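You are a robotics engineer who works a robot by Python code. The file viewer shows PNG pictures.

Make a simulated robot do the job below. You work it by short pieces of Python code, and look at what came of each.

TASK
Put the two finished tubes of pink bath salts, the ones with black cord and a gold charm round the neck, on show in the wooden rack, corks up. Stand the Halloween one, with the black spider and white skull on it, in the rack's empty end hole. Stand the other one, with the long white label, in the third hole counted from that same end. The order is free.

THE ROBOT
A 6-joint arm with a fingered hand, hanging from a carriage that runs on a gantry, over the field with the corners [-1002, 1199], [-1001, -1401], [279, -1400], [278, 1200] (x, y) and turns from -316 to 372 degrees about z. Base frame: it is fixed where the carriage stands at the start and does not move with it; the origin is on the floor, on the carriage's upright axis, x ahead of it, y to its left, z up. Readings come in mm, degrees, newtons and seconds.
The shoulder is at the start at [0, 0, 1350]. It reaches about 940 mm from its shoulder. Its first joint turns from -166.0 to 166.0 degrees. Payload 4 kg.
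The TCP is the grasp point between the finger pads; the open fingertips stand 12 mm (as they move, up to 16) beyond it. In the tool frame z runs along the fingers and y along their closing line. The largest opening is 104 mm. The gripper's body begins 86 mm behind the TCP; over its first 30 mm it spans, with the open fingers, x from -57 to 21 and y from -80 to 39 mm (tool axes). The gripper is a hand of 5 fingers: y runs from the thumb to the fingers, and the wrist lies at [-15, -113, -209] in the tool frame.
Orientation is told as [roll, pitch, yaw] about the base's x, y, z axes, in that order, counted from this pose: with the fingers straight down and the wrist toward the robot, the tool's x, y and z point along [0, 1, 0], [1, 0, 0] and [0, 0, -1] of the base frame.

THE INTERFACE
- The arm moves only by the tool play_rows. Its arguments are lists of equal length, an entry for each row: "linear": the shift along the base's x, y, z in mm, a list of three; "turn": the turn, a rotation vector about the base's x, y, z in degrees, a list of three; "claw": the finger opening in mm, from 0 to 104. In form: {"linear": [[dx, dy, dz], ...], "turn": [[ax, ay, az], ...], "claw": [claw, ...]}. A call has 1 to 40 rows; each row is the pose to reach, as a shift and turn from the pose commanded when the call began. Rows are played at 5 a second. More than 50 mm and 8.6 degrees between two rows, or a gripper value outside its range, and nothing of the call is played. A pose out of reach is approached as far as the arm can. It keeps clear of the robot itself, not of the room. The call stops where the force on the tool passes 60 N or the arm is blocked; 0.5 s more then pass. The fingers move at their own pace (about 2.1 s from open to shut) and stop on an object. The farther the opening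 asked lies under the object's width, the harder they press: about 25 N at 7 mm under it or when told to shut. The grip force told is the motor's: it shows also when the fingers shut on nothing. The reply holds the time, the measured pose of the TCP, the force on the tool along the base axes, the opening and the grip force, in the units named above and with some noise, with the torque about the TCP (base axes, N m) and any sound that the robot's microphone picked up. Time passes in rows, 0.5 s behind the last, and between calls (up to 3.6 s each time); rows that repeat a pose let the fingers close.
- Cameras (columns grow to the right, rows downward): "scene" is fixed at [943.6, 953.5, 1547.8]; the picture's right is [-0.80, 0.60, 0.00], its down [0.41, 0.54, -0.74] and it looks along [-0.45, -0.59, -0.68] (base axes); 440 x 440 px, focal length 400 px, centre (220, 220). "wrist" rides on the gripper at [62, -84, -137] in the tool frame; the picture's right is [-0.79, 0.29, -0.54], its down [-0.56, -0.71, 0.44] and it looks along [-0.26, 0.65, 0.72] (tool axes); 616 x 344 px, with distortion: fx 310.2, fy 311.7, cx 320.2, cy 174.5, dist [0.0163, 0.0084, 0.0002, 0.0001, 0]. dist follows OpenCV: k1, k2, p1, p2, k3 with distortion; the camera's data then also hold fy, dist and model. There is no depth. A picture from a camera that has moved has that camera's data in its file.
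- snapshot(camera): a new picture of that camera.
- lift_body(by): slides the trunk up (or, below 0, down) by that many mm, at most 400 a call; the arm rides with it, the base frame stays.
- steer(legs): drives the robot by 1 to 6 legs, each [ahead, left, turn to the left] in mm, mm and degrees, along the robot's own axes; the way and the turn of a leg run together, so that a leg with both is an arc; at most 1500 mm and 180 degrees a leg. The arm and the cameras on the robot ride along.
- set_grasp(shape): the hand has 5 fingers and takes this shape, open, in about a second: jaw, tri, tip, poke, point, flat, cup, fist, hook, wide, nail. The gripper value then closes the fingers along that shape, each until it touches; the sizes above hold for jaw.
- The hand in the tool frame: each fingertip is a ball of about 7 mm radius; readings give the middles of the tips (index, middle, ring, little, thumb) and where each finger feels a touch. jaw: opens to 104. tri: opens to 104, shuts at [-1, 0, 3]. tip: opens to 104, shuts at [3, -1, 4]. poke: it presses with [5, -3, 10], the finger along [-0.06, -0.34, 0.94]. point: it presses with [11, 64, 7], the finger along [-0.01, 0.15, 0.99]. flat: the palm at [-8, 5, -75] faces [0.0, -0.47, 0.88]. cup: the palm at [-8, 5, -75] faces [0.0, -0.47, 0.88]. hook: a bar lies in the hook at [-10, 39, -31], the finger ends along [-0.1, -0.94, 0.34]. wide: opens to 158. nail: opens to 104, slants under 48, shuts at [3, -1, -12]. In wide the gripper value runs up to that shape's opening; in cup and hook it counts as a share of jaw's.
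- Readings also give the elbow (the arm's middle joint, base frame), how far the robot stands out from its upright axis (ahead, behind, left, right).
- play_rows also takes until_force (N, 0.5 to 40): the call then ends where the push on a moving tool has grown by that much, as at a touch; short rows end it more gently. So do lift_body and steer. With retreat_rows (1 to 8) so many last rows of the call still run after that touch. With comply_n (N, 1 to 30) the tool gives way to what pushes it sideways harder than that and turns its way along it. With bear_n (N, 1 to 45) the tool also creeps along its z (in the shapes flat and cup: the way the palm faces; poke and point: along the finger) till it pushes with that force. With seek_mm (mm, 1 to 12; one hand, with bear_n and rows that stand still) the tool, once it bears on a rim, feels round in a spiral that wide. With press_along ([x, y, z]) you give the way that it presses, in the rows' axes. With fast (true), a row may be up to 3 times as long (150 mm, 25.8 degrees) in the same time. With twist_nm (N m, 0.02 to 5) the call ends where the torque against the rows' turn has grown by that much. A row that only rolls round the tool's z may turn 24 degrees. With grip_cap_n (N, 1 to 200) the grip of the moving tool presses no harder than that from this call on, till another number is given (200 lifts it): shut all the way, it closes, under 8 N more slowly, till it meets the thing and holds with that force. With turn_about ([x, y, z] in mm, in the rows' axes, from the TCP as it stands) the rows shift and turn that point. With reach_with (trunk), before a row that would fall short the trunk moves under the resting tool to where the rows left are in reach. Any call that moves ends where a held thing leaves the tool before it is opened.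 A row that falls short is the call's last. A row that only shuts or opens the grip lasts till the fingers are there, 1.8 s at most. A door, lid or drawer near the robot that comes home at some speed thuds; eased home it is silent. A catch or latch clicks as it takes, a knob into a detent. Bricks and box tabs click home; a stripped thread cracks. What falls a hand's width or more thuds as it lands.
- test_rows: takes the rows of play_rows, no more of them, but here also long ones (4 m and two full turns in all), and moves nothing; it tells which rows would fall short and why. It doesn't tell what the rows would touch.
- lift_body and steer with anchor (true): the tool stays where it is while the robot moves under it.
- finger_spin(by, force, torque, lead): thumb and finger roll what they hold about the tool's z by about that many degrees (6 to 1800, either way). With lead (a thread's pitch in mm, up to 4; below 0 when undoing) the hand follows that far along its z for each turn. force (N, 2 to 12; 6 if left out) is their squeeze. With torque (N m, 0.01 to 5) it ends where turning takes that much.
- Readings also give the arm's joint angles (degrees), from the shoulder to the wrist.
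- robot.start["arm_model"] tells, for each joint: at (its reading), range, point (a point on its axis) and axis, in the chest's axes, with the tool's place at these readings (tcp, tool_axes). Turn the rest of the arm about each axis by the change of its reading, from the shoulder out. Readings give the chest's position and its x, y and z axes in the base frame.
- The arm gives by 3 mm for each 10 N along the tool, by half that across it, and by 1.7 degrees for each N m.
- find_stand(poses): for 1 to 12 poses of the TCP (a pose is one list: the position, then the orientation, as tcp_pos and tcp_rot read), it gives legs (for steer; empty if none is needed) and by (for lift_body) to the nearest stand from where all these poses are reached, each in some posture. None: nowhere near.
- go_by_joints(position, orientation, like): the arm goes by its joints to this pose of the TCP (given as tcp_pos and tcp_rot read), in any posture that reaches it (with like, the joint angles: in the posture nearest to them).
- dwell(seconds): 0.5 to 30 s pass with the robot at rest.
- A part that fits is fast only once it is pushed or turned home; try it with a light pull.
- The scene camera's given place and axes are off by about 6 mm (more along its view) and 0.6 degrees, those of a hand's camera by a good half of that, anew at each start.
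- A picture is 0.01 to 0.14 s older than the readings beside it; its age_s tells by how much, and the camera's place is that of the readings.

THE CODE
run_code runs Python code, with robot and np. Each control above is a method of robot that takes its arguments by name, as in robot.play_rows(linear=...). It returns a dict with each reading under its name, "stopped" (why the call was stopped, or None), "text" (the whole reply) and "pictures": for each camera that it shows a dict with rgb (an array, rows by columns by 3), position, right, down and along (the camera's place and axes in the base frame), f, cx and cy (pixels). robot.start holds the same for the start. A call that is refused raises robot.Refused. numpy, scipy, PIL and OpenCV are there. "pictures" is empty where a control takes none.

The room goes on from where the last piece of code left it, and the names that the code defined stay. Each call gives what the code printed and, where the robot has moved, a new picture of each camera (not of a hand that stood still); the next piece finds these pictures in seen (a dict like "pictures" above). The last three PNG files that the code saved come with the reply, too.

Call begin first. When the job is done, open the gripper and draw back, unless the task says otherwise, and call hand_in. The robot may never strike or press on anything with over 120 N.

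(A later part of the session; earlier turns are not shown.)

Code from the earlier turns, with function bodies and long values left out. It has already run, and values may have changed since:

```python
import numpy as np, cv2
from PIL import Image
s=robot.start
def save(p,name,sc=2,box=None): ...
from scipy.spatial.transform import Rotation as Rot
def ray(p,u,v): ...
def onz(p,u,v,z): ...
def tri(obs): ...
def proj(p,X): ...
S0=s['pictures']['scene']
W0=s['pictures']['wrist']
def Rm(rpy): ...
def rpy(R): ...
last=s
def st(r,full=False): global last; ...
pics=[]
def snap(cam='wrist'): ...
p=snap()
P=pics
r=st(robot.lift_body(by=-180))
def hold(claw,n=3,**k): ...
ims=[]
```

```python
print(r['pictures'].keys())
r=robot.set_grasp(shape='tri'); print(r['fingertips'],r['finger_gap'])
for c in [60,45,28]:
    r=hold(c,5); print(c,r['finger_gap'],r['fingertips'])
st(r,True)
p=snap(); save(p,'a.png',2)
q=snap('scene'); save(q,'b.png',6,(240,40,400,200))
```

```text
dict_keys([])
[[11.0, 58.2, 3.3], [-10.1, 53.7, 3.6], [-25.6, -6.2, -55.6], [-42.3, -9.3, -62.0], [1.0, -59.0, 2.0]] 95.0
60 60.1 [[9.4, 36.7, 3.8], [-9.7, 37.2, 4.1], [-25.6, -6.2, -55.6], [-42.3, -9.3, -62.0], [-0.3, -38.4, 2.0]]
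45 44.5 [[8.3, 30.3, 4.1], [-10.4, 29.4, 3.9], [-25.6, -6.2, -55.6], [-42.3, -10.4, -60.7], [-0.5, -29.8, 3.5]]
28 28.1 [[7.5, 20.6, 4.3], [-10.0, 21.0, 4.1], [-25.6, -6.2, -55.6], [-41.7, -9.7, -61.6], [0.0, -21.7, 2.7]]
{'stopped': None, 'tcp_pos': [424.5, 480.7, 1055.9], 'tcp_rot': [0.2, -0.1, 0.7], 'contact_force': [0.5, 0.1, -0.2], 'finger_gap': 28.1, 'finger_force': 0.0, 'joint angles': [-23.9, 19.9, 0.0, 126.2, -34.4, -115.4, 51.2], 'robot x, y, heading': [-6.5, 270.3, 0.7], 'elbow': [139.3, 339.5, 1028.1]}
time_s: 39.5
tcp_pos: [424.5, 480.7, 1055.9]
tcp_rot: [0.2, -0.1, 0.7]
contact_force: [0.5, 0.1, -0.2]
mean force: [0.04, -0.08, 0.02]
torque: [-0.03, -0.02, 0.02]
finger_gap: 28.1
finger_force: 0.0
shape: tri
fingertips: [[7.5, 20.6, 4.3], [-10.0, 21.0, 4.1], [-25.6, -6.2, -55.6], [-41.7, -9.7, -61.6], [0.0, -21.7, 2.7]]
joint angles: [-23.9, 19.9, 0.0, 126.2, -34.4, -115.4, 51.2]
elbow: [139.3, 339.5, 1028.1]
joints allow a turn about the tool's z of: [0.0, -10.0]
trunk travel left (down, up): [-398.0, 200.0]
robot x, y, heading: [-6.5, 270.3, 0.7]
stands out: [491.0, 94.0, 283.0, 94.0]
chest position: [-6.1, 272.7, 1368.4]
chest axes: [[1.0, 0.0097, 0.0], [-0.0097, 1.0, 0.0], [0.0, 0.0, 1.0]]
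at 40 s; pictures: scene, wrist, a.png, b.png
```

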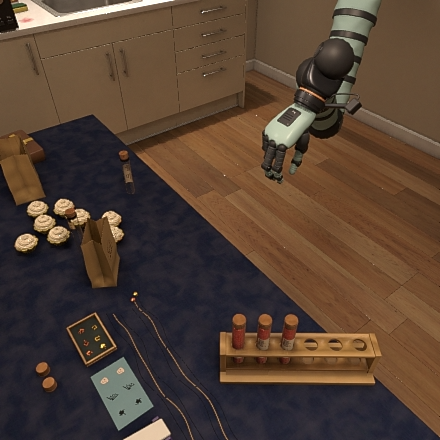

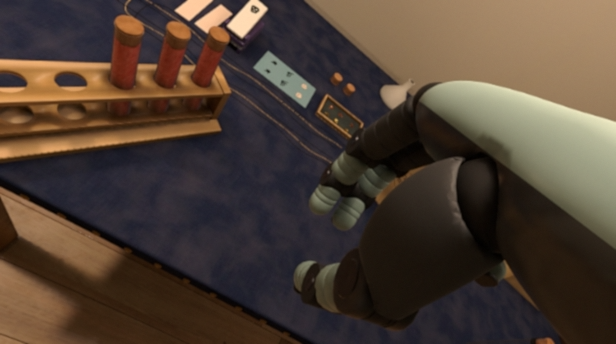

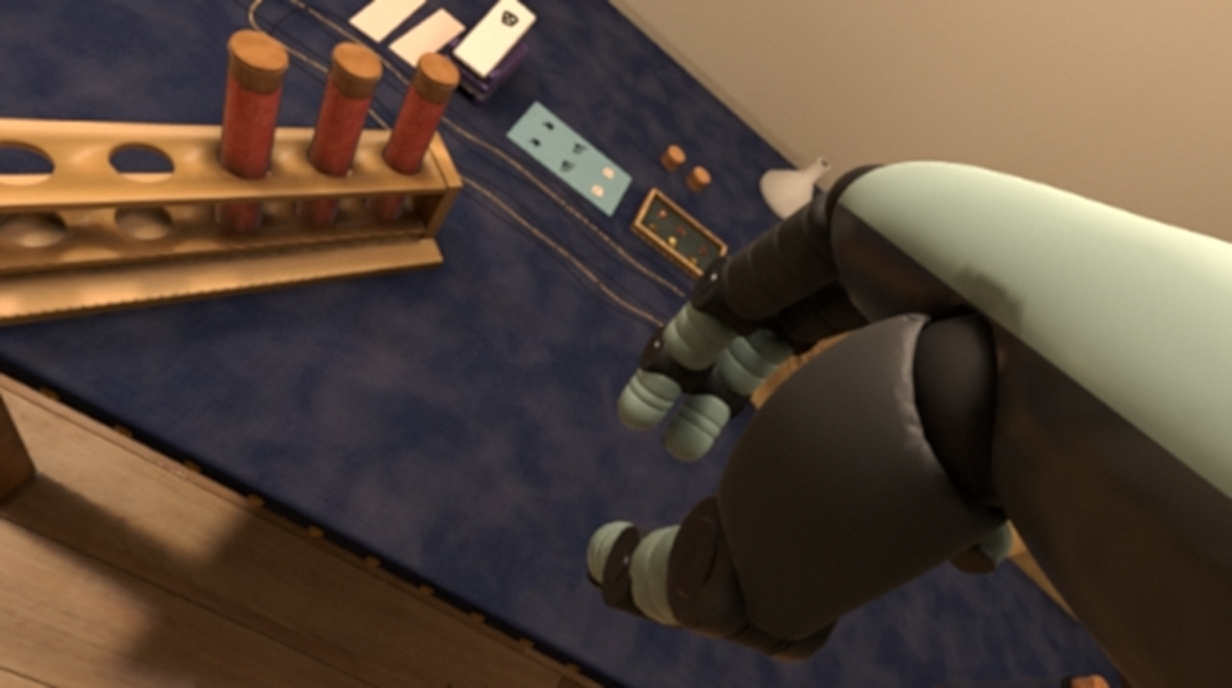

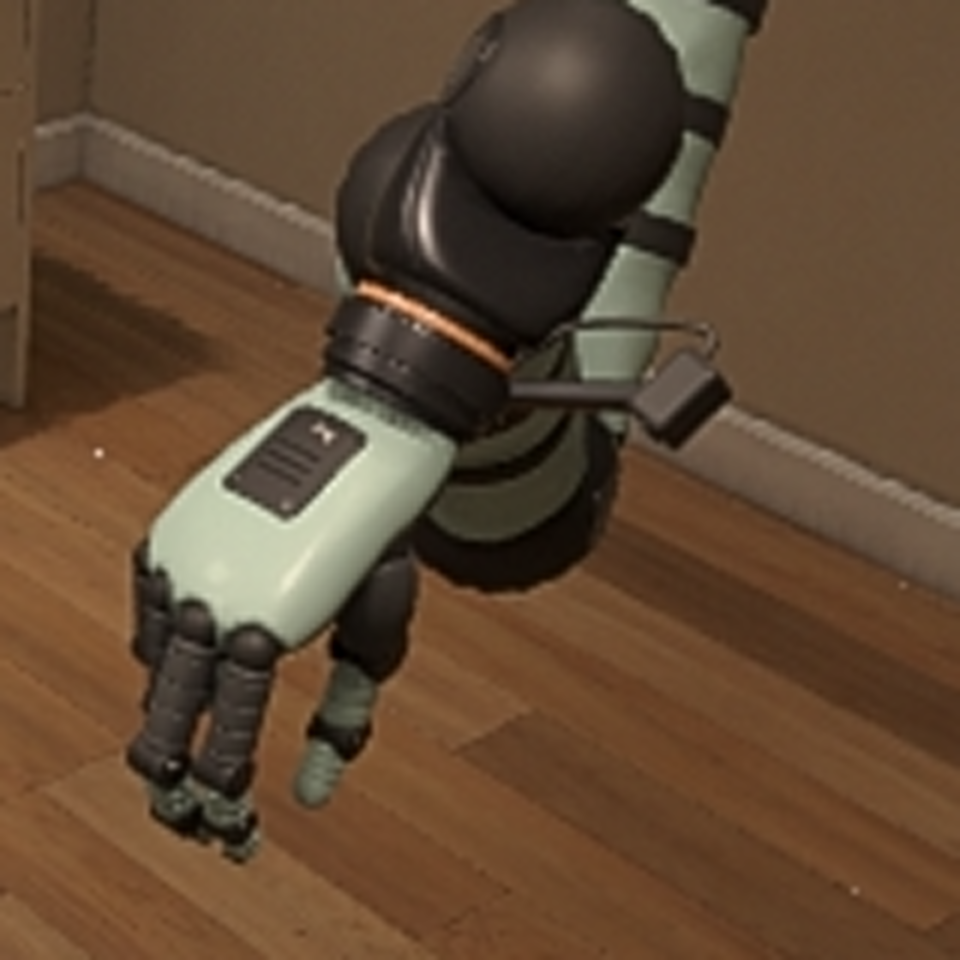

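```python
am=s['arm_model']; print(am['tool_axes'])
at=np.array(am['at']);rng=np.array(am['range']);PT=np.array(am['point']);AX=np.array(am['axis'])
TA=np.array(am['tool_axes']).T
def fk(q,pts=False):
    R=np.eye(3);t=np.zeros(3);out=[]
    for i in range(7):
        out.append(R@PT[i]+t)
        if i==2: continue
        Ri=Rot.from_rotvec(AX[i]*np.radians(q[i]-at[i])).as_matrix()
        t=t+R@(PT[i]-Ri@PT[i]);R=R@Ri
    if pts: return out
    return R@np.array(am['tcp'])+t,R@TA
from scipy.optimize import least_squares
idx=[0,1,3,4,5,6]
def ik(pos,R,car,q0=None):
    # car = x,y,heading,chestz
    Rz=Rot.from_euler('z',car[2],degrees=True).as_matrix()
    p=Rz.T@(np.array(pos)-np.array([car[0],car[1],car[3]]));Rl=Rz.T@R
    q0=at.copy() if q0 is None else np.array(q0,float)
    def f(x):
        q=np.zeros(7);q[idx]=x;a,b=fk(q)
        return np.r_[a-p,200*Rot.from_matrix(b@Rl.T).as_rotvec()]
    x0=np.clip(q0[idx],rng[idx,0]+1,rng[idx,1]-1)
    o=least_squares(f,x0,bounds=(rng[idx,0],rng[idx,1]),max_nfev=60)
    q=np.zeros(7);q[idx]=o.x
    el=Rz@fk(q,True)[3]+np.array([car[0],car[1],car[3]])
    return q,round(float(np.linalg.norm(o.fun)),1),el
for car in [(270,1190,-60,1400),(270,1190,-60,1500),(270,1000,-40,1500),(270,1100,-40,1560),(100,1000,-20,1500),(0,730,0,1500),(100,1190,-40,1500)]:
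    for yaw in [-120,-105]:
        for q0 in [None,[0,30,0,90,60,-60,-100],[0,30,0,90,-60,-60,150]]:
            q,e,el=ik([554,730,900],Rm([0,0,yaw]),car,q0)
            if e<2: print(car,yaw,q,e,el)
```

```text
[[-0.002, 1.0, 0.0027], [1.0, 0.002, 0.0022], [0.0022, 0.0027, -1.0]]
(270, 1190, -60, 1500) -120 [-21.6  28.8   0.   52.2  70.4 -50.8  14.1] 0.0 [ 437.6 1057.  1188.7]
(270, 1190, -60, 1500) -120 [-21.6  28.8   0.   52.2  70.4 -50.8  14.1] 0.0 [ 437.6 1057.  1188.7]
(270, 1190, -60, 1500) -105 [-19.4  21.2   0.   65.5  60.6 -51.5   4.8] 0.0 [ 399.5 1078.8 1163. ]
(270, 1190, -60, 1500) -105 [-19.4  21.2   0.   65.5  60.6 -51.5   4.8] 0.0 [ 399.5 1078.8 1163. ]
(270, 1100, -40, 1560) -120 [-11.3  20.    0.   54.1  71.1 -50.5  25.5] 0.0 [ 413.6 1021.2 1219.6]
(270, 1100, -40, 1560) -105 [ -9.4  12.4   0.   66.4  61.6 -48.8  16.5] 0.0 [ 371.  1040.3 1200.9]
(270, 1100, -40, 1560) -105 [ -9.4  12.4   0.   66.4  61.6 -48.8  16.5] 0.0 [ 371.  1040.3 1200.9]
(100, 1000, -20, 1500) -120 [ -9.9  45.8   0.   17.4  72.5 -53.6  45.8] 0.0 [ 390.9  948.3 1264.6]
(100, 1000, -20, 1500) -105 [-10.4  34.1   0.   41.8  76.9 -52.1  23.2] 0.0 [ 338.4  959.7 1209.8]
at 40 s; pictures: none, as the robot has not moved
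```

```python
def cur():
    r=robot.dwell(seconds=0.5); global last; last=r
    return np.array(r['tcp_pos']),Rm(r['tcp_rot'])
def rows_to(pos,R,claw,step=25,astep=5,frm=None,settle=1):
    p0,Rc=(np.array(last['tcp_pos']),Rm(last['tcp_rot'])) if frm is None else frm
    d=np.array(pos,float)-p0; rv=Rot.from_matrix(R@Rc.T).as_rotvec(degrees=True)
    n=max(1,int(np.ceil(max(np.linalg.norm(d)/step,np.linalg.norm(rv)/astep))))
    ts=[(i+1)/n for i in range(n)]+[1.0]*settle
    return dict(linear=[(d*t).tolist() for t in ts],turn=[(rv*t).tolist() for t in ts],claw=[claw]*len(ts))
def move(pos,o,claw,step=25,astep=5,settle=1,quiet=False,**k):
    global last
    R=Rm(o) if np.ndim(o)==1 else o
    r=robot.play_rows(**rows_to(pos,R,claw,step,astep,settle=settle),**k)
    last=r
    if not quiet: st(r)
    return r
def test(pos,o,claw=50):
    R=Rm(o) if np.ndim(o)==1 else o
    return robot.test_rows(**rows_to(pos,R,claw))['text']
def snapw():
    r=robot.snapshot(camera='wrist'); p=dict(r['pictures']['wrist'])
    p['tcp']=np.array(r.get('tcp_pos',last['tcp_pos']));p['R']=Rm(r.get('tcp_rot',last['tcp_rot']));p['tips']=r.get('fingertips',last.get('fingertips'))
    pics.append(p);print('pic',len(pics)-1);return p
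r=st(robot.lift_body(by=80))
r=st(robot.steer(legs=[[0,-330,0]]))
for pos,yaw in [((500,-60,1020),0),((574,-11,880),0),((574,-11,880),-40),((574,-11,880),30),((540,-11,1000),40),((560,-11,1000),-50)]:
    print(pos,yaw,ik(pos,Rm([0,0,yaw]),(0,-60,0,1450)))
print(test((500,-60,1020),[0,0,0]))
```

```text
{'stopped': None, 'tcp_pos': [423.7, 481.3, 1134.5], 'tcp_rot': [0.1, -0.1, 0.7], 'contact_force': [0.4, -0.8, 0.6], 'finger_gap': 28.1, 'finger_force': 0.1, 'joint angles': [-24.0, 20.0, 0.0, 126.2, -34.3, -115.5, 51.1], 'robot x, y, heading': [-6.5, 270.3, 0.7], 'elbow': [144.2, 341.5, 1109.0]}
{'stopped': None, 'tcp_pos': [427.0, 150.9, 1135.6], 'tcp_rot': [0.2, -0.1, 0.7], 'contact_force': [0.0, -0.8, -0.5], 'finger_gap': 28.1, 'finger_force': 0.0, 'joint angles': [-24.0, 20.1, 0.0, 126.2, -34.2, -115.5, 51.0], 'robot x, y, heading': [-3.8, -56.8, 0.6], 'elbow': [146.7, 10.9, 1108.3]}
(500, -60, 1020) 0 (array([ -2.7,   9.7,   0. , 113.8,  25.2, -86.1, -23. ]), 0.0, array([ 100.3,  -55.3, 1085.8]))
(574, -11, 880) 0 (array([ -5.2,  15.4,   0. ,  79.8,   6. , -58.1,  -0.9]), 0.0, array([ 135.3,  -47.6, 1097.5]))
(574, -11, 880) -40 (array([  -1.3,   31.7,    0. ,   73.4,  -84. , -108. ,  126.8]), 102.9, array([ 229.6,  -54.8, 1150. ]))
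(574, -11, 880) 30 (array([  8.5,  21.8,   0. ,  70.5, -40.4, -54.7,   2.4]), 0.0, array([ 172.3,  -85.7, 1114.8]))
(540, -11, 1000) 40 (array([ 13.7,  27.1,   0. ,  86.5, -84. , -61. ,  37.2]), 12.2, array([ 198.7, -108.3, 1132.4]))
(560, -11, 1000) -50 (array([  -3.7,   33.1,    0. ,   80.9,  -84. , -115. ,  132.3]), 19.4, array([ 236.4,  -44.6, 1155.7]))
every row is in reach
fingertips at the last pose, as now bent (base frame): [[521.0, -53.0, 1016.0], [521.0, -70.0, 1016.0], [493.0, -86.0, 1075.0], [490.0, -102.0, 1082.0], [478.0, -60.0, 1017.0]]
at 43 s; pictures: scene, wrist
```

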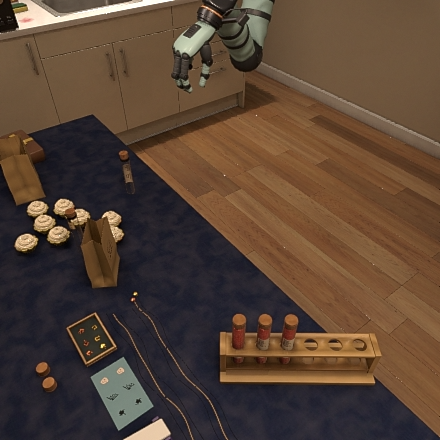

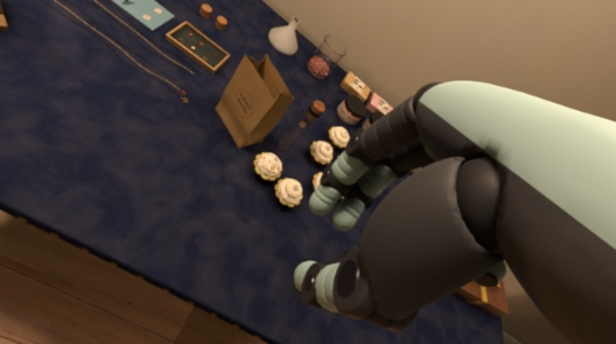

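```python
move((520,-120,1000),[0,0,0],70,settle=2)
pa=snapw(); save(pa,'a.png')
move((520,-120,900),[0,0,0],70,settle=2)
pb=snapw(); save(pb,'b.png')
move((574,-11,975),[0,0,0],70,settle=2) if False else None
```

```text
{'stopped': None, 'tcp_pos': [509.1, -87.0, 1017.7], 'tcp_rot': [0.0, 0.3, 0.2], 'contact_force': [-0.7, -0.2, -0.3], 'finger_gap': 68.6, 'finger_force': 0.1, 'joint angles': [-4.2, 20.2, 0.0, 106.1, 82.6, -87.1, -78.9], 'robot x, y, heading': [-1.3, -58.8, 0.5], 'elbow': [161.6, -44.3, 1107.8]}
pic 8
{'stopped': None, 'tcp_pos': [508.4, -87.5, 1017.0], 'tcp_rot': [0.0, 0.4, 0.2], 'contact_force': [0.7, 0.0, -0.6], 'finger_gap': 68.6, 'finger_force': 0.1, 'joint angles': [-4.3, 20.3, 0.0, 105.9, 83.0, -87.1, -79.3], 'robot x, y, heading': [-1.3, -58.8, 0.5], 'elbow': [161.6, -44.3, 1107.8]}
pic 9
at 47 s; pictures: scene, wrist, a.png, b.png
```

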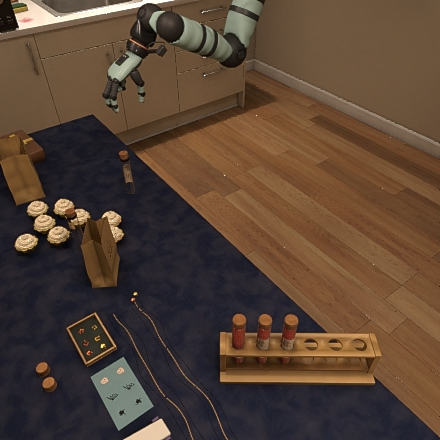

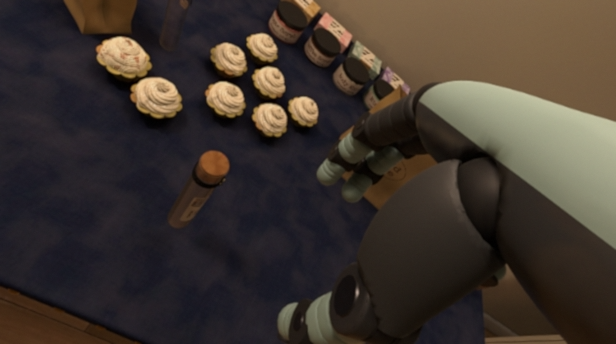

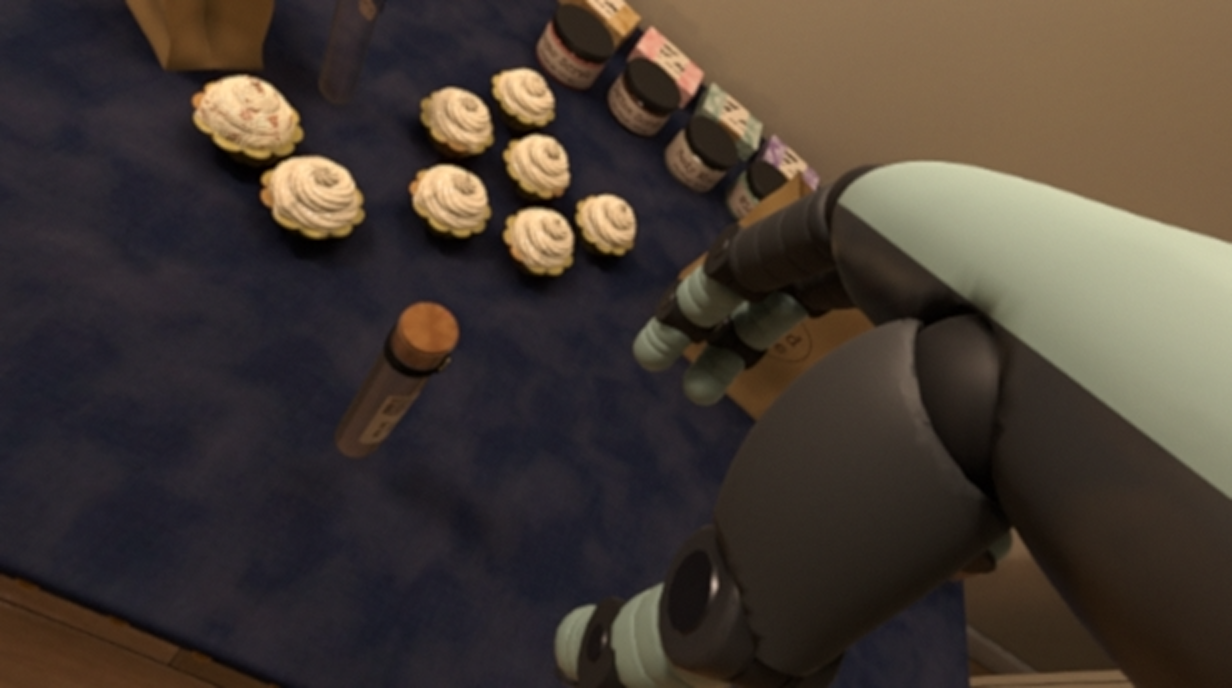

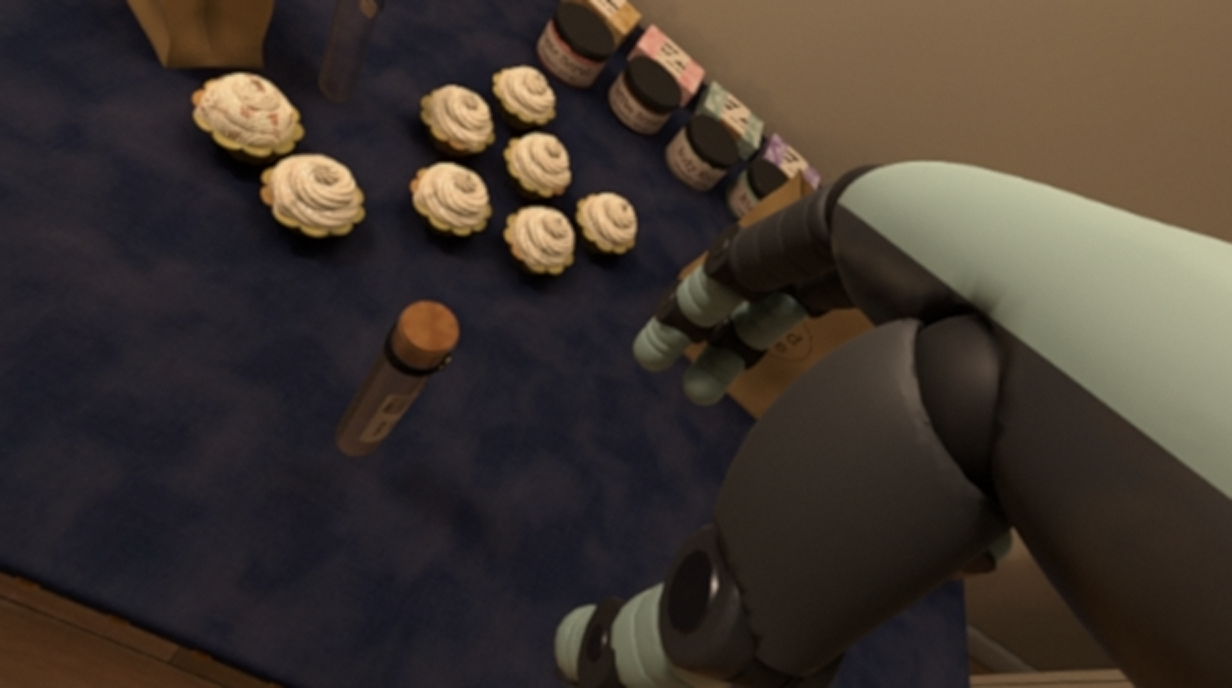

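```python
print(last['text'])
for car in [(0,-60,0,1560),(100,-60,0,1560),(100,-11,0,1560),(150,-11,0,1560),(0,-11,0,1560)]:
  for pos,yaw in [((574,-11,880),0),((574,-11,1000),0),((574,-11,1050),0),((520,-100,900),0),((574,-11,880),-20)]:
    print(car,pos,yaw,*ik(pos,Rm([0,0,yaw]),car,[0,15,0,80,0,-50,0]))
```

```text
time_s: 47.0
tcp_pos: [508.4, -87.5, 1017.0]
tcp_rot: [0.0, 0.4, 0.2]
contact_force: [0.7, 0.0, -0.6]
torque: [-0.06, -0.05, -0.03]
finger_gap: 68.6
finger_force: 0.1
shape: tri
fingertips: [[9.2, 41.5, 3.9], [-10.4, 41.8, 4.2], [-25.6, -6.2, -55.6], [-41.7, -9.7, -61.6], [0.5, -43.2, 2.2]]
joint angles: [-4.3, 20.3, 0.0, 105.9, 83.0, -87.1, -79.3]
elbow: [161.6, -44.3, 1107.8]
out of reach, approached as far as the arm can: row 1 (row 1: joint 4 at its end (1 is at the shoulder); short by 23.0 mm and 0.0 degrees)
joints allow a turn about the tool's z of: [0.0, 0.0]
trunk travel left (down, up): [-478.0, 120.0]
robot x, y, heading: [-1.3, -58.8, 0.5]
stands out: [582.0, 94.0, 112.0, 97.0]
chest position: [-2.3, -59.4, 1447.0]
chest axes: [[1.0, 0.0096, 0.0], [-0.0096, 1.0, 0.0], [0.0, 0.0, 1.0]]
(0, -60, 0, 1560) (574, -11, 880) 0 [ -4.8  19.8   0.   53.4   3.6 -36.2   1.7] 0.0 [ 161.8  -46.3 1218.9]
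(0, -60, 0, 1560) (574, -11, 1000) 0 [ -5.3  15.4   0.   81.6   6.4 -59.9  -1.3] 0.0 [ 135.2  -47.5 1207.5]
(0, -60, 0, 1560) (574, -11, 1050) 0 [ -5.8  16.1   0.   89.4   9.6 -68.3  -4.2] 0.0 [ 139.4  -45.8 1209.2]
(0, -60, 0, 1560) (520, -100, 900) 0 [  9.2   9.    0.   72.4  -7.7 -44.5  -1.9] 0.0 [  94.5  -75.3 1194.6]
(0, -60, 0, 1560) (574, -11, 880) -20 [-13.   22.5   0.   48.7  24.  -36.4  12.6] 0.0 [ 174.   -20.  1227.1]
(100, -60, 0, 1560) (574, -11, 880) 0 [ -6.6   2.    0.   77.4   5.3 -42.5   1.6] 0.0 [ 150.2  -54.3 1185.6]
(100, -60, 0, 1560) (574, -11, 1000) 0 [ -7.7   0.    0.  101.   10.5 -63.9  -3.3] 0.0 [ 137.4  -55.  1184.1]
(100, -60, 0, 1560) (574, -11, 1050) 0 [ -9.5   1.6   0.  108.4  19.1 -72.4 -10.7] 0.0 [ 147.1  -52.2 1185.3]
(100, -60, 0, 1560) (520, -100, 900) 0 [ 13.   -6.5   0.   90.2 -11.4 -46.8  -2.1] 0.0 [  94.6  -58.8 1182.3]
(100, -60, 0, 1560) (574, -11, 880) -20 [-17.7   4.6   0.   73.9  30.4 -43.5   9.6] 0.0 [ 164.6  -39.5 1188.4]
(100, -11, 0, 1560) (574, -11, 880) 0 [  2.9   1.8   0.   77.7  -2.4 -42.5  -0.7] 0.0 [ 148.9  -13.5 1185.4]
(100, -11, 0, 1560) (574, -11, 1000) 0 [  3.4  -0.3   0.  101.3  -4.7 -64.    1.5] 0.0 [ 135.6  -13.2 1183.9]
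(100, -11, 0, 1560) (574, -11, 1050) 0 [  4.2   1.    0.  108.9  -8.6 -72.7   4.8] 0.0 [ 143.6  -14.3 1184.8]
(100, -11, 0, 1560) (520, -100, 900) 0 [ 23.6  -4.2   0.   87.8 -20.7 -47.   -3.8] 0.0 [ 108.7  -14.9 1182.4]
(100, -11, 0, 1560) (574, -11, 880) -20 [ -8.8   3.    0.   76.1  23.4 -43.1   7.2] 0.0 [ 156.2   -2.3 1186.6]
(150, -11, 0, 1560) (574, -11, 880) 0 [  3.5  -6.    0.   86.   -2.9 -43.1  -0.8] 0.0 [ 148.1  -10.9 1182.2]
(150, -11, 0, 1560) (574, -11, 1000) 0 [  4.2  -7.8   0.  109.2  -5.9 -64.3   1.9] 0.0 [ 135.9  -10.  1182.5]
(150, -11, 0, 1560) (574, -11, 1050) 0 [  5.8  -6.4   0.  116.8 -12.  -73.1   6.9] 0.0 [ 145.1  -10.6 1182.3]
(150, -11, 0, 1560) (520, -100, 900) 0 [ 29.  -11.1   0.   94.3 -25.3 -47.   -4.8] 0.0 [ 119.1    6.1 1183.9]
(150, -11, 0, 1560) (574, -11, 880) -20 [-10.7  -4.7   0.   84.5  25.2 -44.    7.2] 0.0 [ 156.2   -9.9 1182.3]
(0, -11, 0, 1560) (574, -11, 880) 0 [  2.1  19.5   0.   53.8  -1.6 -36.3  -0.8] 0.0 [ 160.9  -17.  1218.3]
(0, -11, 0, 1560) (574, -11, 1000) 0 [  2.3  15.2   0.   81.9  -2.8 -60.    0.6] 0.0 [ 134.3  -16.5 1207. ]
(0, -11, 0, 1560) (574, -11, 1050) 0 [  2.6  15.8   0.   89.7  -4.2 -68.5   1.9] 0.0 [ 138.4  -17.3 1208.6]
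(0, -11, 0, 1560) (520, -100, 900) 0 [ 17.   10.8   0.   69.9 -14.1 -44.1  -3.7] 0.0 [ 102.8  -42.4 1197.9]
(0, -11, 0, 1560) (574, -11, 880) -20 [ -6.3  20.9   0.   51.5  19.4 -36.7   9.7] 0.0 [ 167.9    7.4 1222.1]
at 47 s; pictures: none, as the robot has not moved
```

```python
move((520,-40,1017),[0,0,0],70,step=10,settle=2)
st(robot.lift_body(by=110))
st(robot.steer(legs=[[60,30,0]]))
move((520,-100,1000),[0,0,0],70,settle=2)
pa=snapw(); save(pa,'a.png')
if last['stopped'] is None and abs(last['tcp_pos'][2]-1000)<5:
    move((520,-100,900),[0,0,0],70,settle=2)
    pb=snapw(); save(pb,'b.png')
```

```text
{'stopped': None, 'tcp_pos': [518.3, -41.9, 1016.9], 'tcp_rot': [0.0, 0.2, -0.4], 'contact_force': [0.1, -0.4, 0.1], 'finger_gap': 68.6, 'finger_force': 0.0, 'joint angles': [-10.7, 20.7, 0.0, 104.3, 80.2, -82.9, -70.7], 'robot x, y, heading': [-1.3, -58.8, 0.5], 'elbow': [163.7, -25.0, 1109.6]}
{'stopped': None, 'tcp_pos': [519.2, -41.5, 1127.5], 'tcp_rot': [0.0, 0.2, -0.4], 'contact_force': [0.9, -0.4, -0.3], 'finger_gap': 68.6, 'finger_force': 0.1, 'joint angles': [-10.7, 20.4, 0.0, 104.5, 79.2, -82.9, -69.8], 'robot x, y, heading': [-1.3, -58.8, 0.5], 'elbow': [160.6, -25.0, 1217.4]}
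{'stopped': None, 'tcp_pos': [579.4, -10.0, 1127.5], 'tcp_rot': [0.0, 0.1, -0.4], 'contact_force': [1.4, -0.2, -0.2], 'finger_gap': 68.6, 'finger_force': 0.2, 'joint angles': [-10.7, 20.5, 0.0, 104.5, 79.3, -82.9, -69.9], 'robot x, y, heading': [56.6, -30.6, 0.5], 'elbow': [218.6, 5.1, 1220.2]}
{'stopped': None, 'tcp_pos': [576.3, -12.6, 1122.6], 'tcp_rot': [-0.1, 0.1, -0.4], 'contact_force': [1.5, -0.1, 0.1], 'finger_gap': 68.6, 'finger_force': 0.1, 'joint angles': [-9.8, 17.9, 0.0, 105.8, 68.6, -83.0, -59.9], 'robot x, y, heading': [56.7, -30.5, 0.5], 'elbow': [209.6, -0.3, 1212.4]}
pic 10
at 52 s; pictures: scene, wrist, a.png
```

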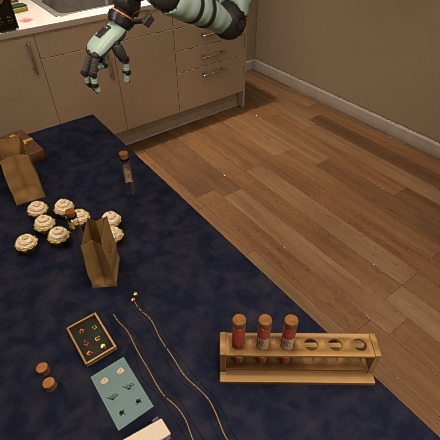

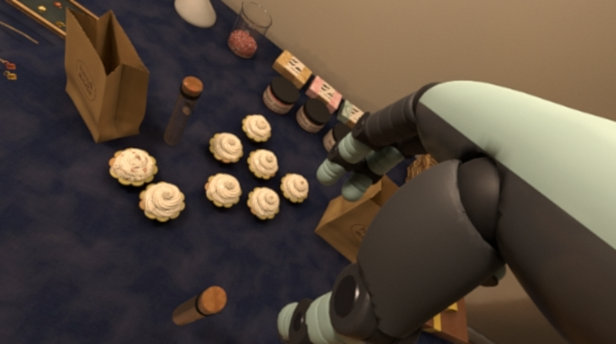

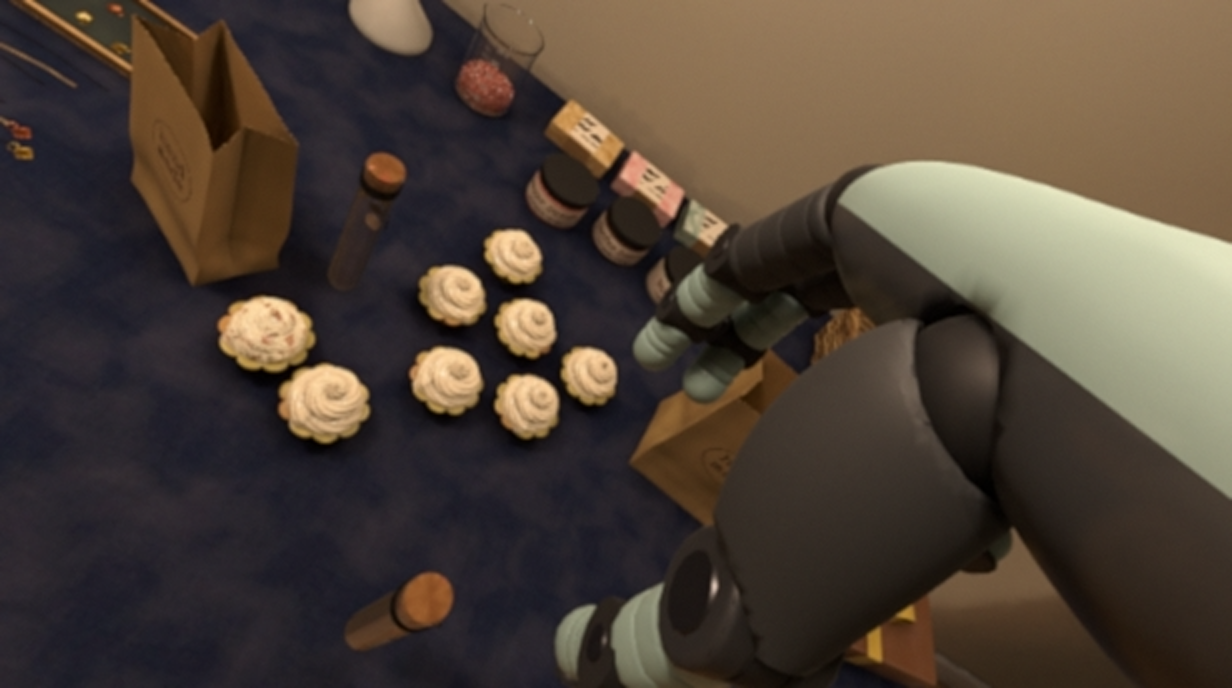

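```python
print(last['text'])
q,e,el=ik((540,-40,1050),Rm([0,0,0]),(57,-30,0.5,1557),[0,15,0,80,0,-50,0]);print(q,e)
r=st(robot.go_by_joints(position=[540,-40,1050],orientation=[0,0,0],like=q.tolist()),True)
```

```text
time_s: 52.1
tcp_pos: [576.3, -12.6, 1122.6]
tcp_rot: [-0.1, 0.1, -0.4]
contact_force: [1.5, -0.1, 0.1]
torque: [-0.01, -0.01, 0.02]
finger_gap: 68.6
finger_force: 0.1
shape: tri
fingertips: [[9.2, 41.5, 3.9], [-10.4, 41.8, 4.2], [-25.6, -6.2, -55.6], [-41.7, -9.7, -61.6], [0.5, -43.2, 2.2]]
joint angles: [-9.8, 17.9, 0.0, 105.8, 68.6, -83.0, -59.9]
elbow: [209.6, -0.3, 1212.4]
out of reach, approached as far as the arm can: row 1 (row 1: the arm can't take that pose from this posture; short by 18.0 mm and 0.0 degrees)
joints allow a turn about the tool's z of: [0.0, 0.0]
trunk travel left (down, up): [-588.0, 10.0]
robot x, y, heading: [56.7, -30.5, 0.5]
stands out: [591.0, 94.0, 119.0, 94.0]
chest position: [56.6, -26.6, 1557.5]
chest axes: [[1.0, 0.0096, 0.0], [-0.0096, 1.0, 0.0], [0.0, 0.0, 1.0]]
[  7.3   2.7   0.  107.6 -14.1 -72.9   8. ] 0.0
{'stopped': None, 'tcp_pos': [540.2, -40.8, 1049.3], 'tcp_rot': [0.0, 0.0, 0.2], 'contact_force': [0.5, 0.0, 0.1], 'finger_gap': 68.6, 'finger_force': 0.0, 'joint angles': [8.3, 2.7, 0.0, 107.3, -16.2, -72.6, 9.1], 'robot x, y, heading': [56.8, -30.5, 0.5], 'elbow': [111.2, -33.6, 1183.8]}
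time_s: 54.9
tcp_pos: [540.2, -40.8, 1049.3]
tcp_rot: [0.0, 0.0, 0.2]
contact_force: [0.5, 0.0, 0.1]
torque: [-0.04, -0.02, 0.0]
finger_gap: 68.6
finger_force: 0.0
shape: tri
fingertips: [[9.2, 41.5, 3.9], [-10.4, 41.8, 4.2], [-25.6, -6.2, -55.6], [-41.7, -9.7, -61.6], [0.5, -43.2, 2.2]]
joint angles: [8.3, 2.7, 0.0, 107.3, -16.2, -72.6, 9.1]
elbow: [111.2, -33.6, 1183.8]
trunk travel left (down, up): [-588.0, 10.0]
robot x, y, heading: [56.8, -30.5, 0.5]
stands out: [554.0, 94.0, 112.0, 94.0]
chest position: [56.6, -26.5, 1557.5]
chest axes: [[1.0, 0.0096, 0.0], [-0.0096, 1.0, 0.0001], [0.0, -0.0001, 1.0]]
at 55 s; pictures: scene, wrist
```

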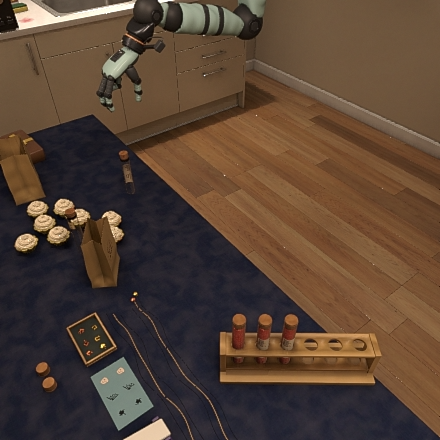

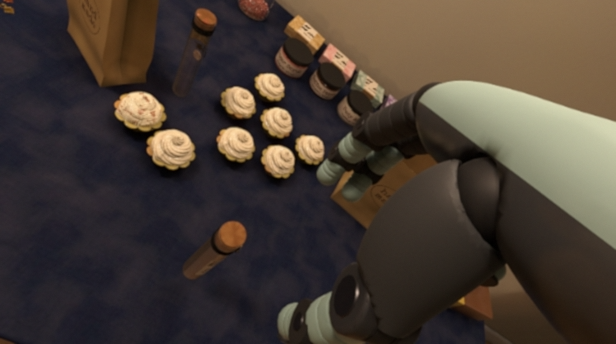

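```python
def chk(r,pos):
    assert r['stopped'] is None and np.linalg.norm(np.array(r['tcp_pos'])-pos)<5, r['text']
def mv(pos,o,claw,**k):
    k.setdefault('settle',2); r=move(pos,o,claw,**k); chk(r,np.array(pos)); return r
p11=snapw()
mv((520,-100,980),[0,0,0],70)
mv((510,-100,880),[0,0,0],70)
p12=snapw(); save(p12,'a.png')
mv((510,-100,965),[0,0,0],70)
mv((574,-11,965),[0,0,0],70)
p13=snapw(); save(p13,'b.png')
```

```text
pic 11
{'stopped': None, 'tcp_pos': [519.7, -99.6, 981.6], 'tcp_rot': [0.0, -0.2, -0.2], 'contact_force': [0.5, -0.5, -0.2], 'finger_gap': 68.6, 'finger_force': 0.0, 'joint angles': [19.7, 0.1, 0.0, 98.2, -23.6, -60.7, 5.6], 'robot x, y, heading': [56.8, -30.5, 0.5], 'elbow': [94.4, -40.7, 1179.3]}
{'stopped': None, 'tcp_pos': [509.2, -99.7, 877.3], 'tcp_rot': [-0.1, -0.1, -0.2], 'contact_force': [-0.3, 0.5, -0.8], 'finger_gap': 68.6, 'finger_force': 0.0, 'joint angles': [18.4, 0.2, 0.0, 79.5, -14.5, -43.1, -4.2], 'robot x, y, heading': [56.8, -30.5, 0.5], 'elbow': [95.6, -38.5, 1180.3]}
pic 12
{'stopped': None, 'tcp_pos': [511.1, -99.6, 967.0], 'tcp_rot': [0.3, 0.2, 0.2], 'contact_force': [-0.1, 0.2, 0.3], 'finger_gap': 68.6, 'finger_force': 0.0, 'joint angles': [20.4, -1.1, 0.0, 96.9, -23.6, -58.6, 4.4], 'robot x, y, heading': [56.8, -30.5, 0.5], 'elbow': [86.4, -37.9, 1180.9]}
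{'stopped': None, 'tcp_pos': [572.2, -11.0, 966.9], 'tcp_rot': [0.0, 0.2, 0.1], 'contact_force': [-0.7, 0.1, -0.5], 'finger_gap': 68.6, 'finger_force': 0.2, 'joint angles': [0.4, 6.0, 0.0, 88.5, 0.0, -57.5, 0.0], 'robot x, y, heading': [56.7, -30.5, 0.5], 'elbow': [133.1, -28.3, 1189.0]}
pic 13
at 61 s; pictures: scene, wrist, a.png, b.png
```

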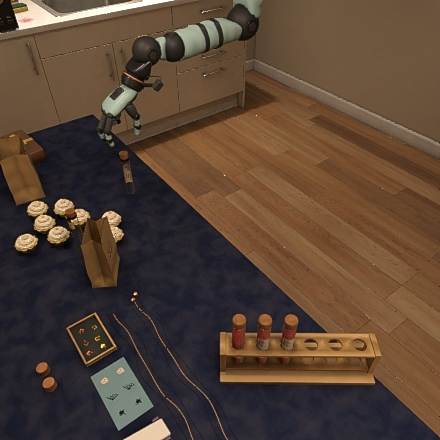

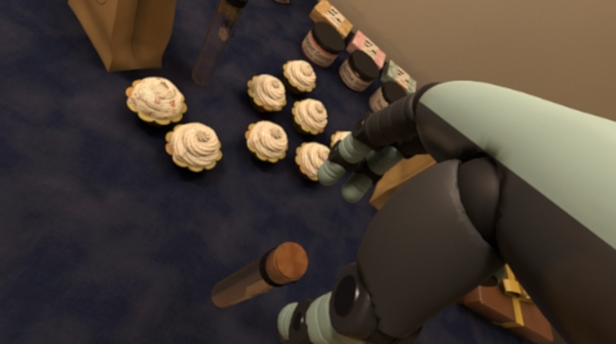

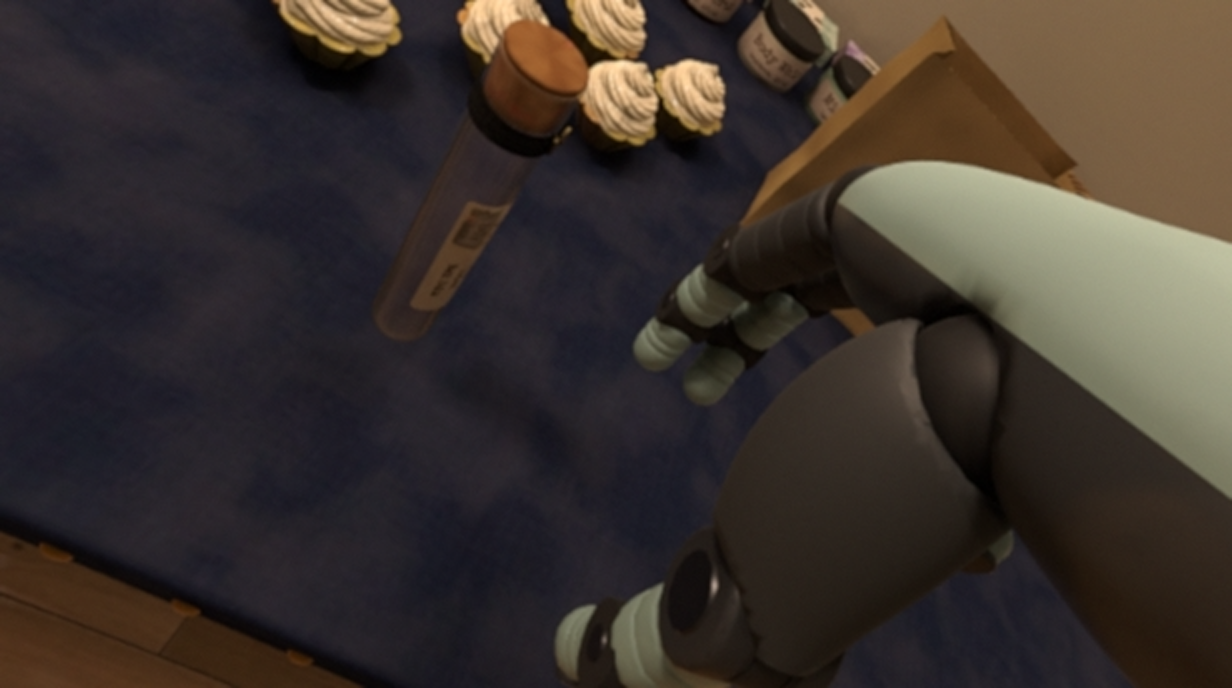

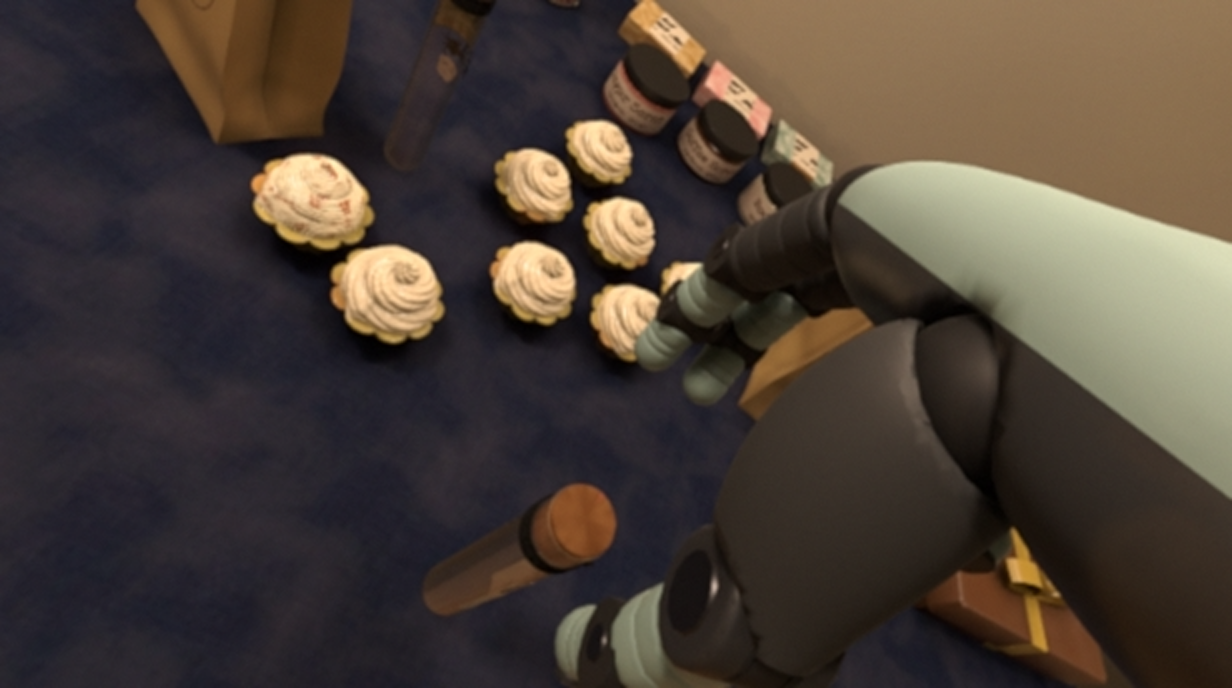

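```python
obsA=[(pics[8],429/2,328/2),(pics[10],428/2,599/2),(p11,232,236),(p12,545/2,58/2),(p13,583/2,521/2)]
XA,e=tri(obsA);print(XA,e)
def circ(c,r,n=48,ax=(0,0,1)):
    ax=np.array(ax,float);ax/=np.linalg.norm(ax);u=np.cross(ax,[1,0,0]);u/=np.linalg.norm(u);v=np.cross(ax,u)
    a=np.linspace(0,2*np.pi,n,endpoint=False);return np.array(c)+r*(np.cos(a)[:,None]*u+np.sin(a)[:,None]*v)
def overlay(p,curves,cen,half=40,sc=6,gain=1.0):
    u,v=cen;x0,y0=int(round(u-half)),int(round(v-half))
    im=cv2.copyMakeBorder(p['rgb'],400,400,400,400,cv2.BORDER_CONSTANT)[y0+400:y0+400+2*half,x0+400:x0+400+2*half]
    im=cv2.resize(im,None,fx=sc,fy=sc,interpolation=cv2.INTER_CUBIC)
    if gain!=1: im=(255*(im/255.)**(1/gain)).astype(np.uint8)
    for c in curves:
        for X in c:
            w=(proj(p,X)-[x0,y0])*sc
            cv2.circle(im,(int(round(w[0])),int(round(w[1]))),1,(0,255,0),-1)
    return im
cv=[circ(XA,15),circ([XA[0],XA[1],762],13.5)]
Image.fromarray(np.hstack([overlay(p,cv,proj(p,XA),35,6,1.5) for p in [pics[8],p11,p12,p13]])).save('a.png')
Image.fromarray(np.hstack([overlay(p,cv,proj(p,[XA[0],XA[1],762]),35,6,1.8) for p in [pics[8],p11,p12,p13]])).save('b.png')
save((255*(p12['rgb']/255.)**(1/1.6)).astype(np.uint8),'c.png',6,(160,0,320,180))
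```

```text
[577.4 -18.9 917.8] [1.2, 0.3, 1.3, 0.4, 1.7]
at 61 s; pictures: a.png, b.png, c.png
```

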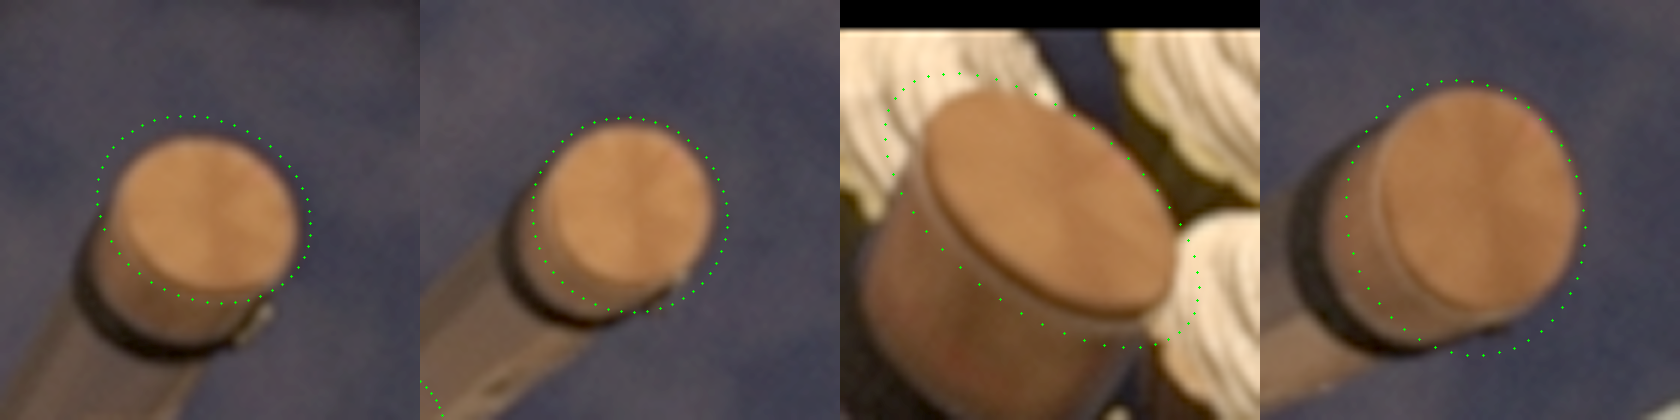

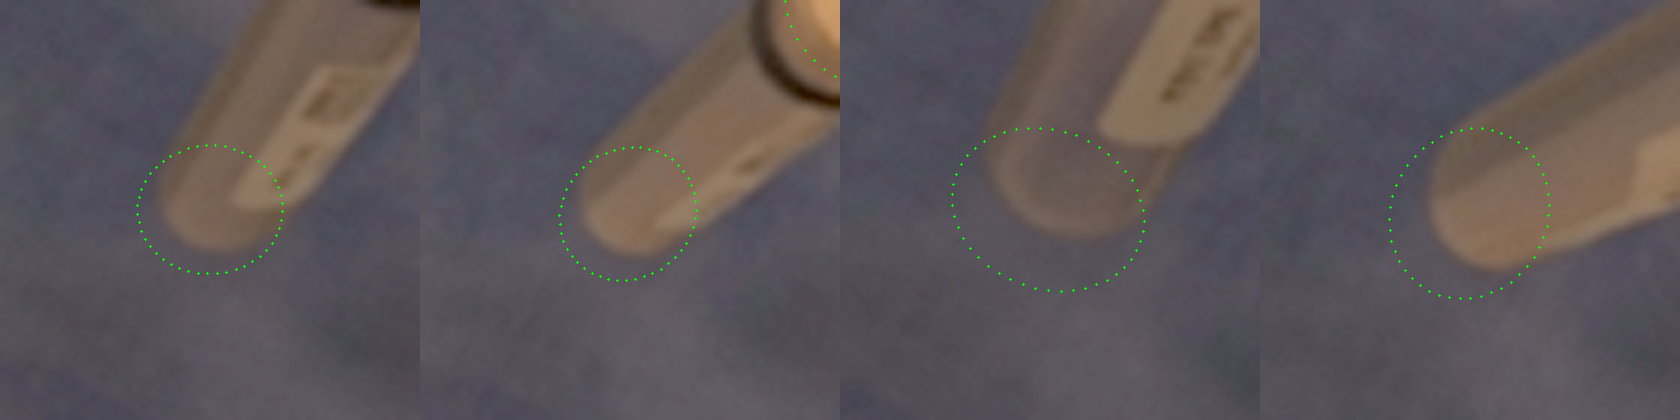

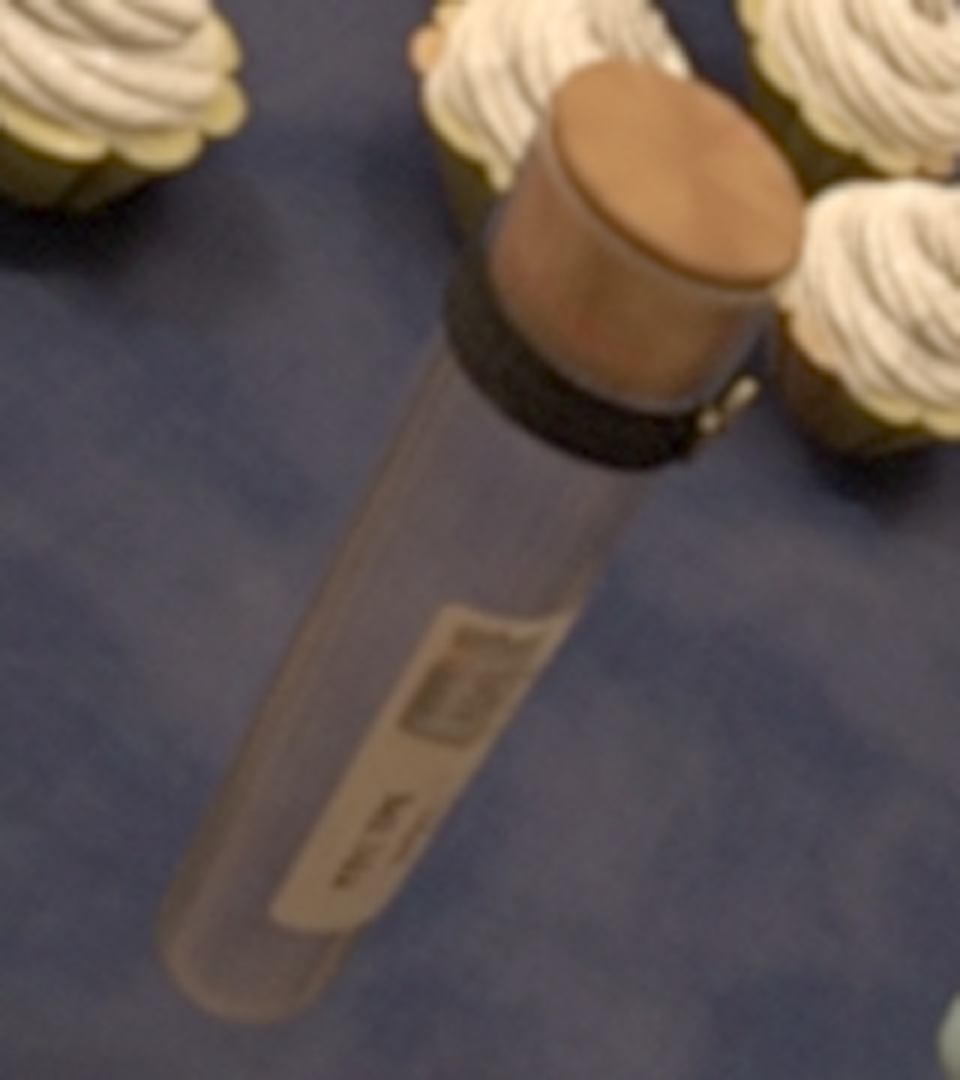

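```python
def tipcurves(p,which=(0,1,4),r=7):
    out=[]
    for i in which:
        X=p['tcp']+p['R']@np.array(p['tips'][i]);out.append(circ(X,r,32,X-p['position']))
    return out
for p in [p11,p12,p13]:
    print(p['R'].T@(p['position']-p['tcp']),[np.round(p['R'].T@p[k],3).tolist() for k in('right','down','along')])
a=overlay(p13,tipcurves(p13),(340,180),35,8,1.3);b=overlay(p13,tipcurves(p13),(300,315),35,8,1.3)
Image.fromarray(np.hstack([a,b])).save('a.png')
# second view with another yaw, for calibration
mv((560,-11,975),[0,0,35],70); p14=snapw(); save(p14,'b.png')
mv((575,-11,975),[0,0,-35],70); p15=snapw(); save(p15,'c.png')
```

```text
[  62.8  -84.  -137.6] [[-0.789, 0.289, -0.543], [-0.559, -0.705, 0.437], [-0.257, 0.648, 0.717]]
[  60.6  -84.4 -139.1] [[-0.79, 0.291, -0.54], [-0.558, -0.706, 0.437], [-0.254, 0.646, 0.72]]
[  62.   -82.3 -136.5] [[-0.789, 0.289, -0.543], [-0.559, -0.704, 0.437], [-0.256, 0.648, 0.717]]
{'stopped': None, 'tcp_pos': [562.4, -9.8, 973.2], 'tcp_rot': [-0.3, -0.3, 35.1], 'contact_force': [0.6, 0.1, 0.0], 'finger_gap': 68.6, 'finger_force': 0.1, 'joint angles': [17.5, 13.8, 0.0, 79.8, -55.4, -54.8, 4.3], 'robot x, y, heading': [56.8, -30.5, 0.5], 'elbow': [179.0, -64.3, 1200.0]}
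pic 14
{'stopped': None, 'tcp_pos': [573.6, -12.9, 975.4], 'tcp_rot': [-0.1, 0.2, -35.4], 'contact_force': [0.4, -0.5, -0.4], 'finger_gap': 68.6, 'finger_force': 0.0, 'joint angles': [-17.8, 14.0, 0.0, 79.9, 58.3, -55.4, -5.7], 'robot x, y, heading': [56.8, -30.5, 0.5], 'elbow': [179.2, 12.4, 1200.8]}
pic 15
at 66 s; pictures: scene, wrist, a.png, b.png, c.png
```

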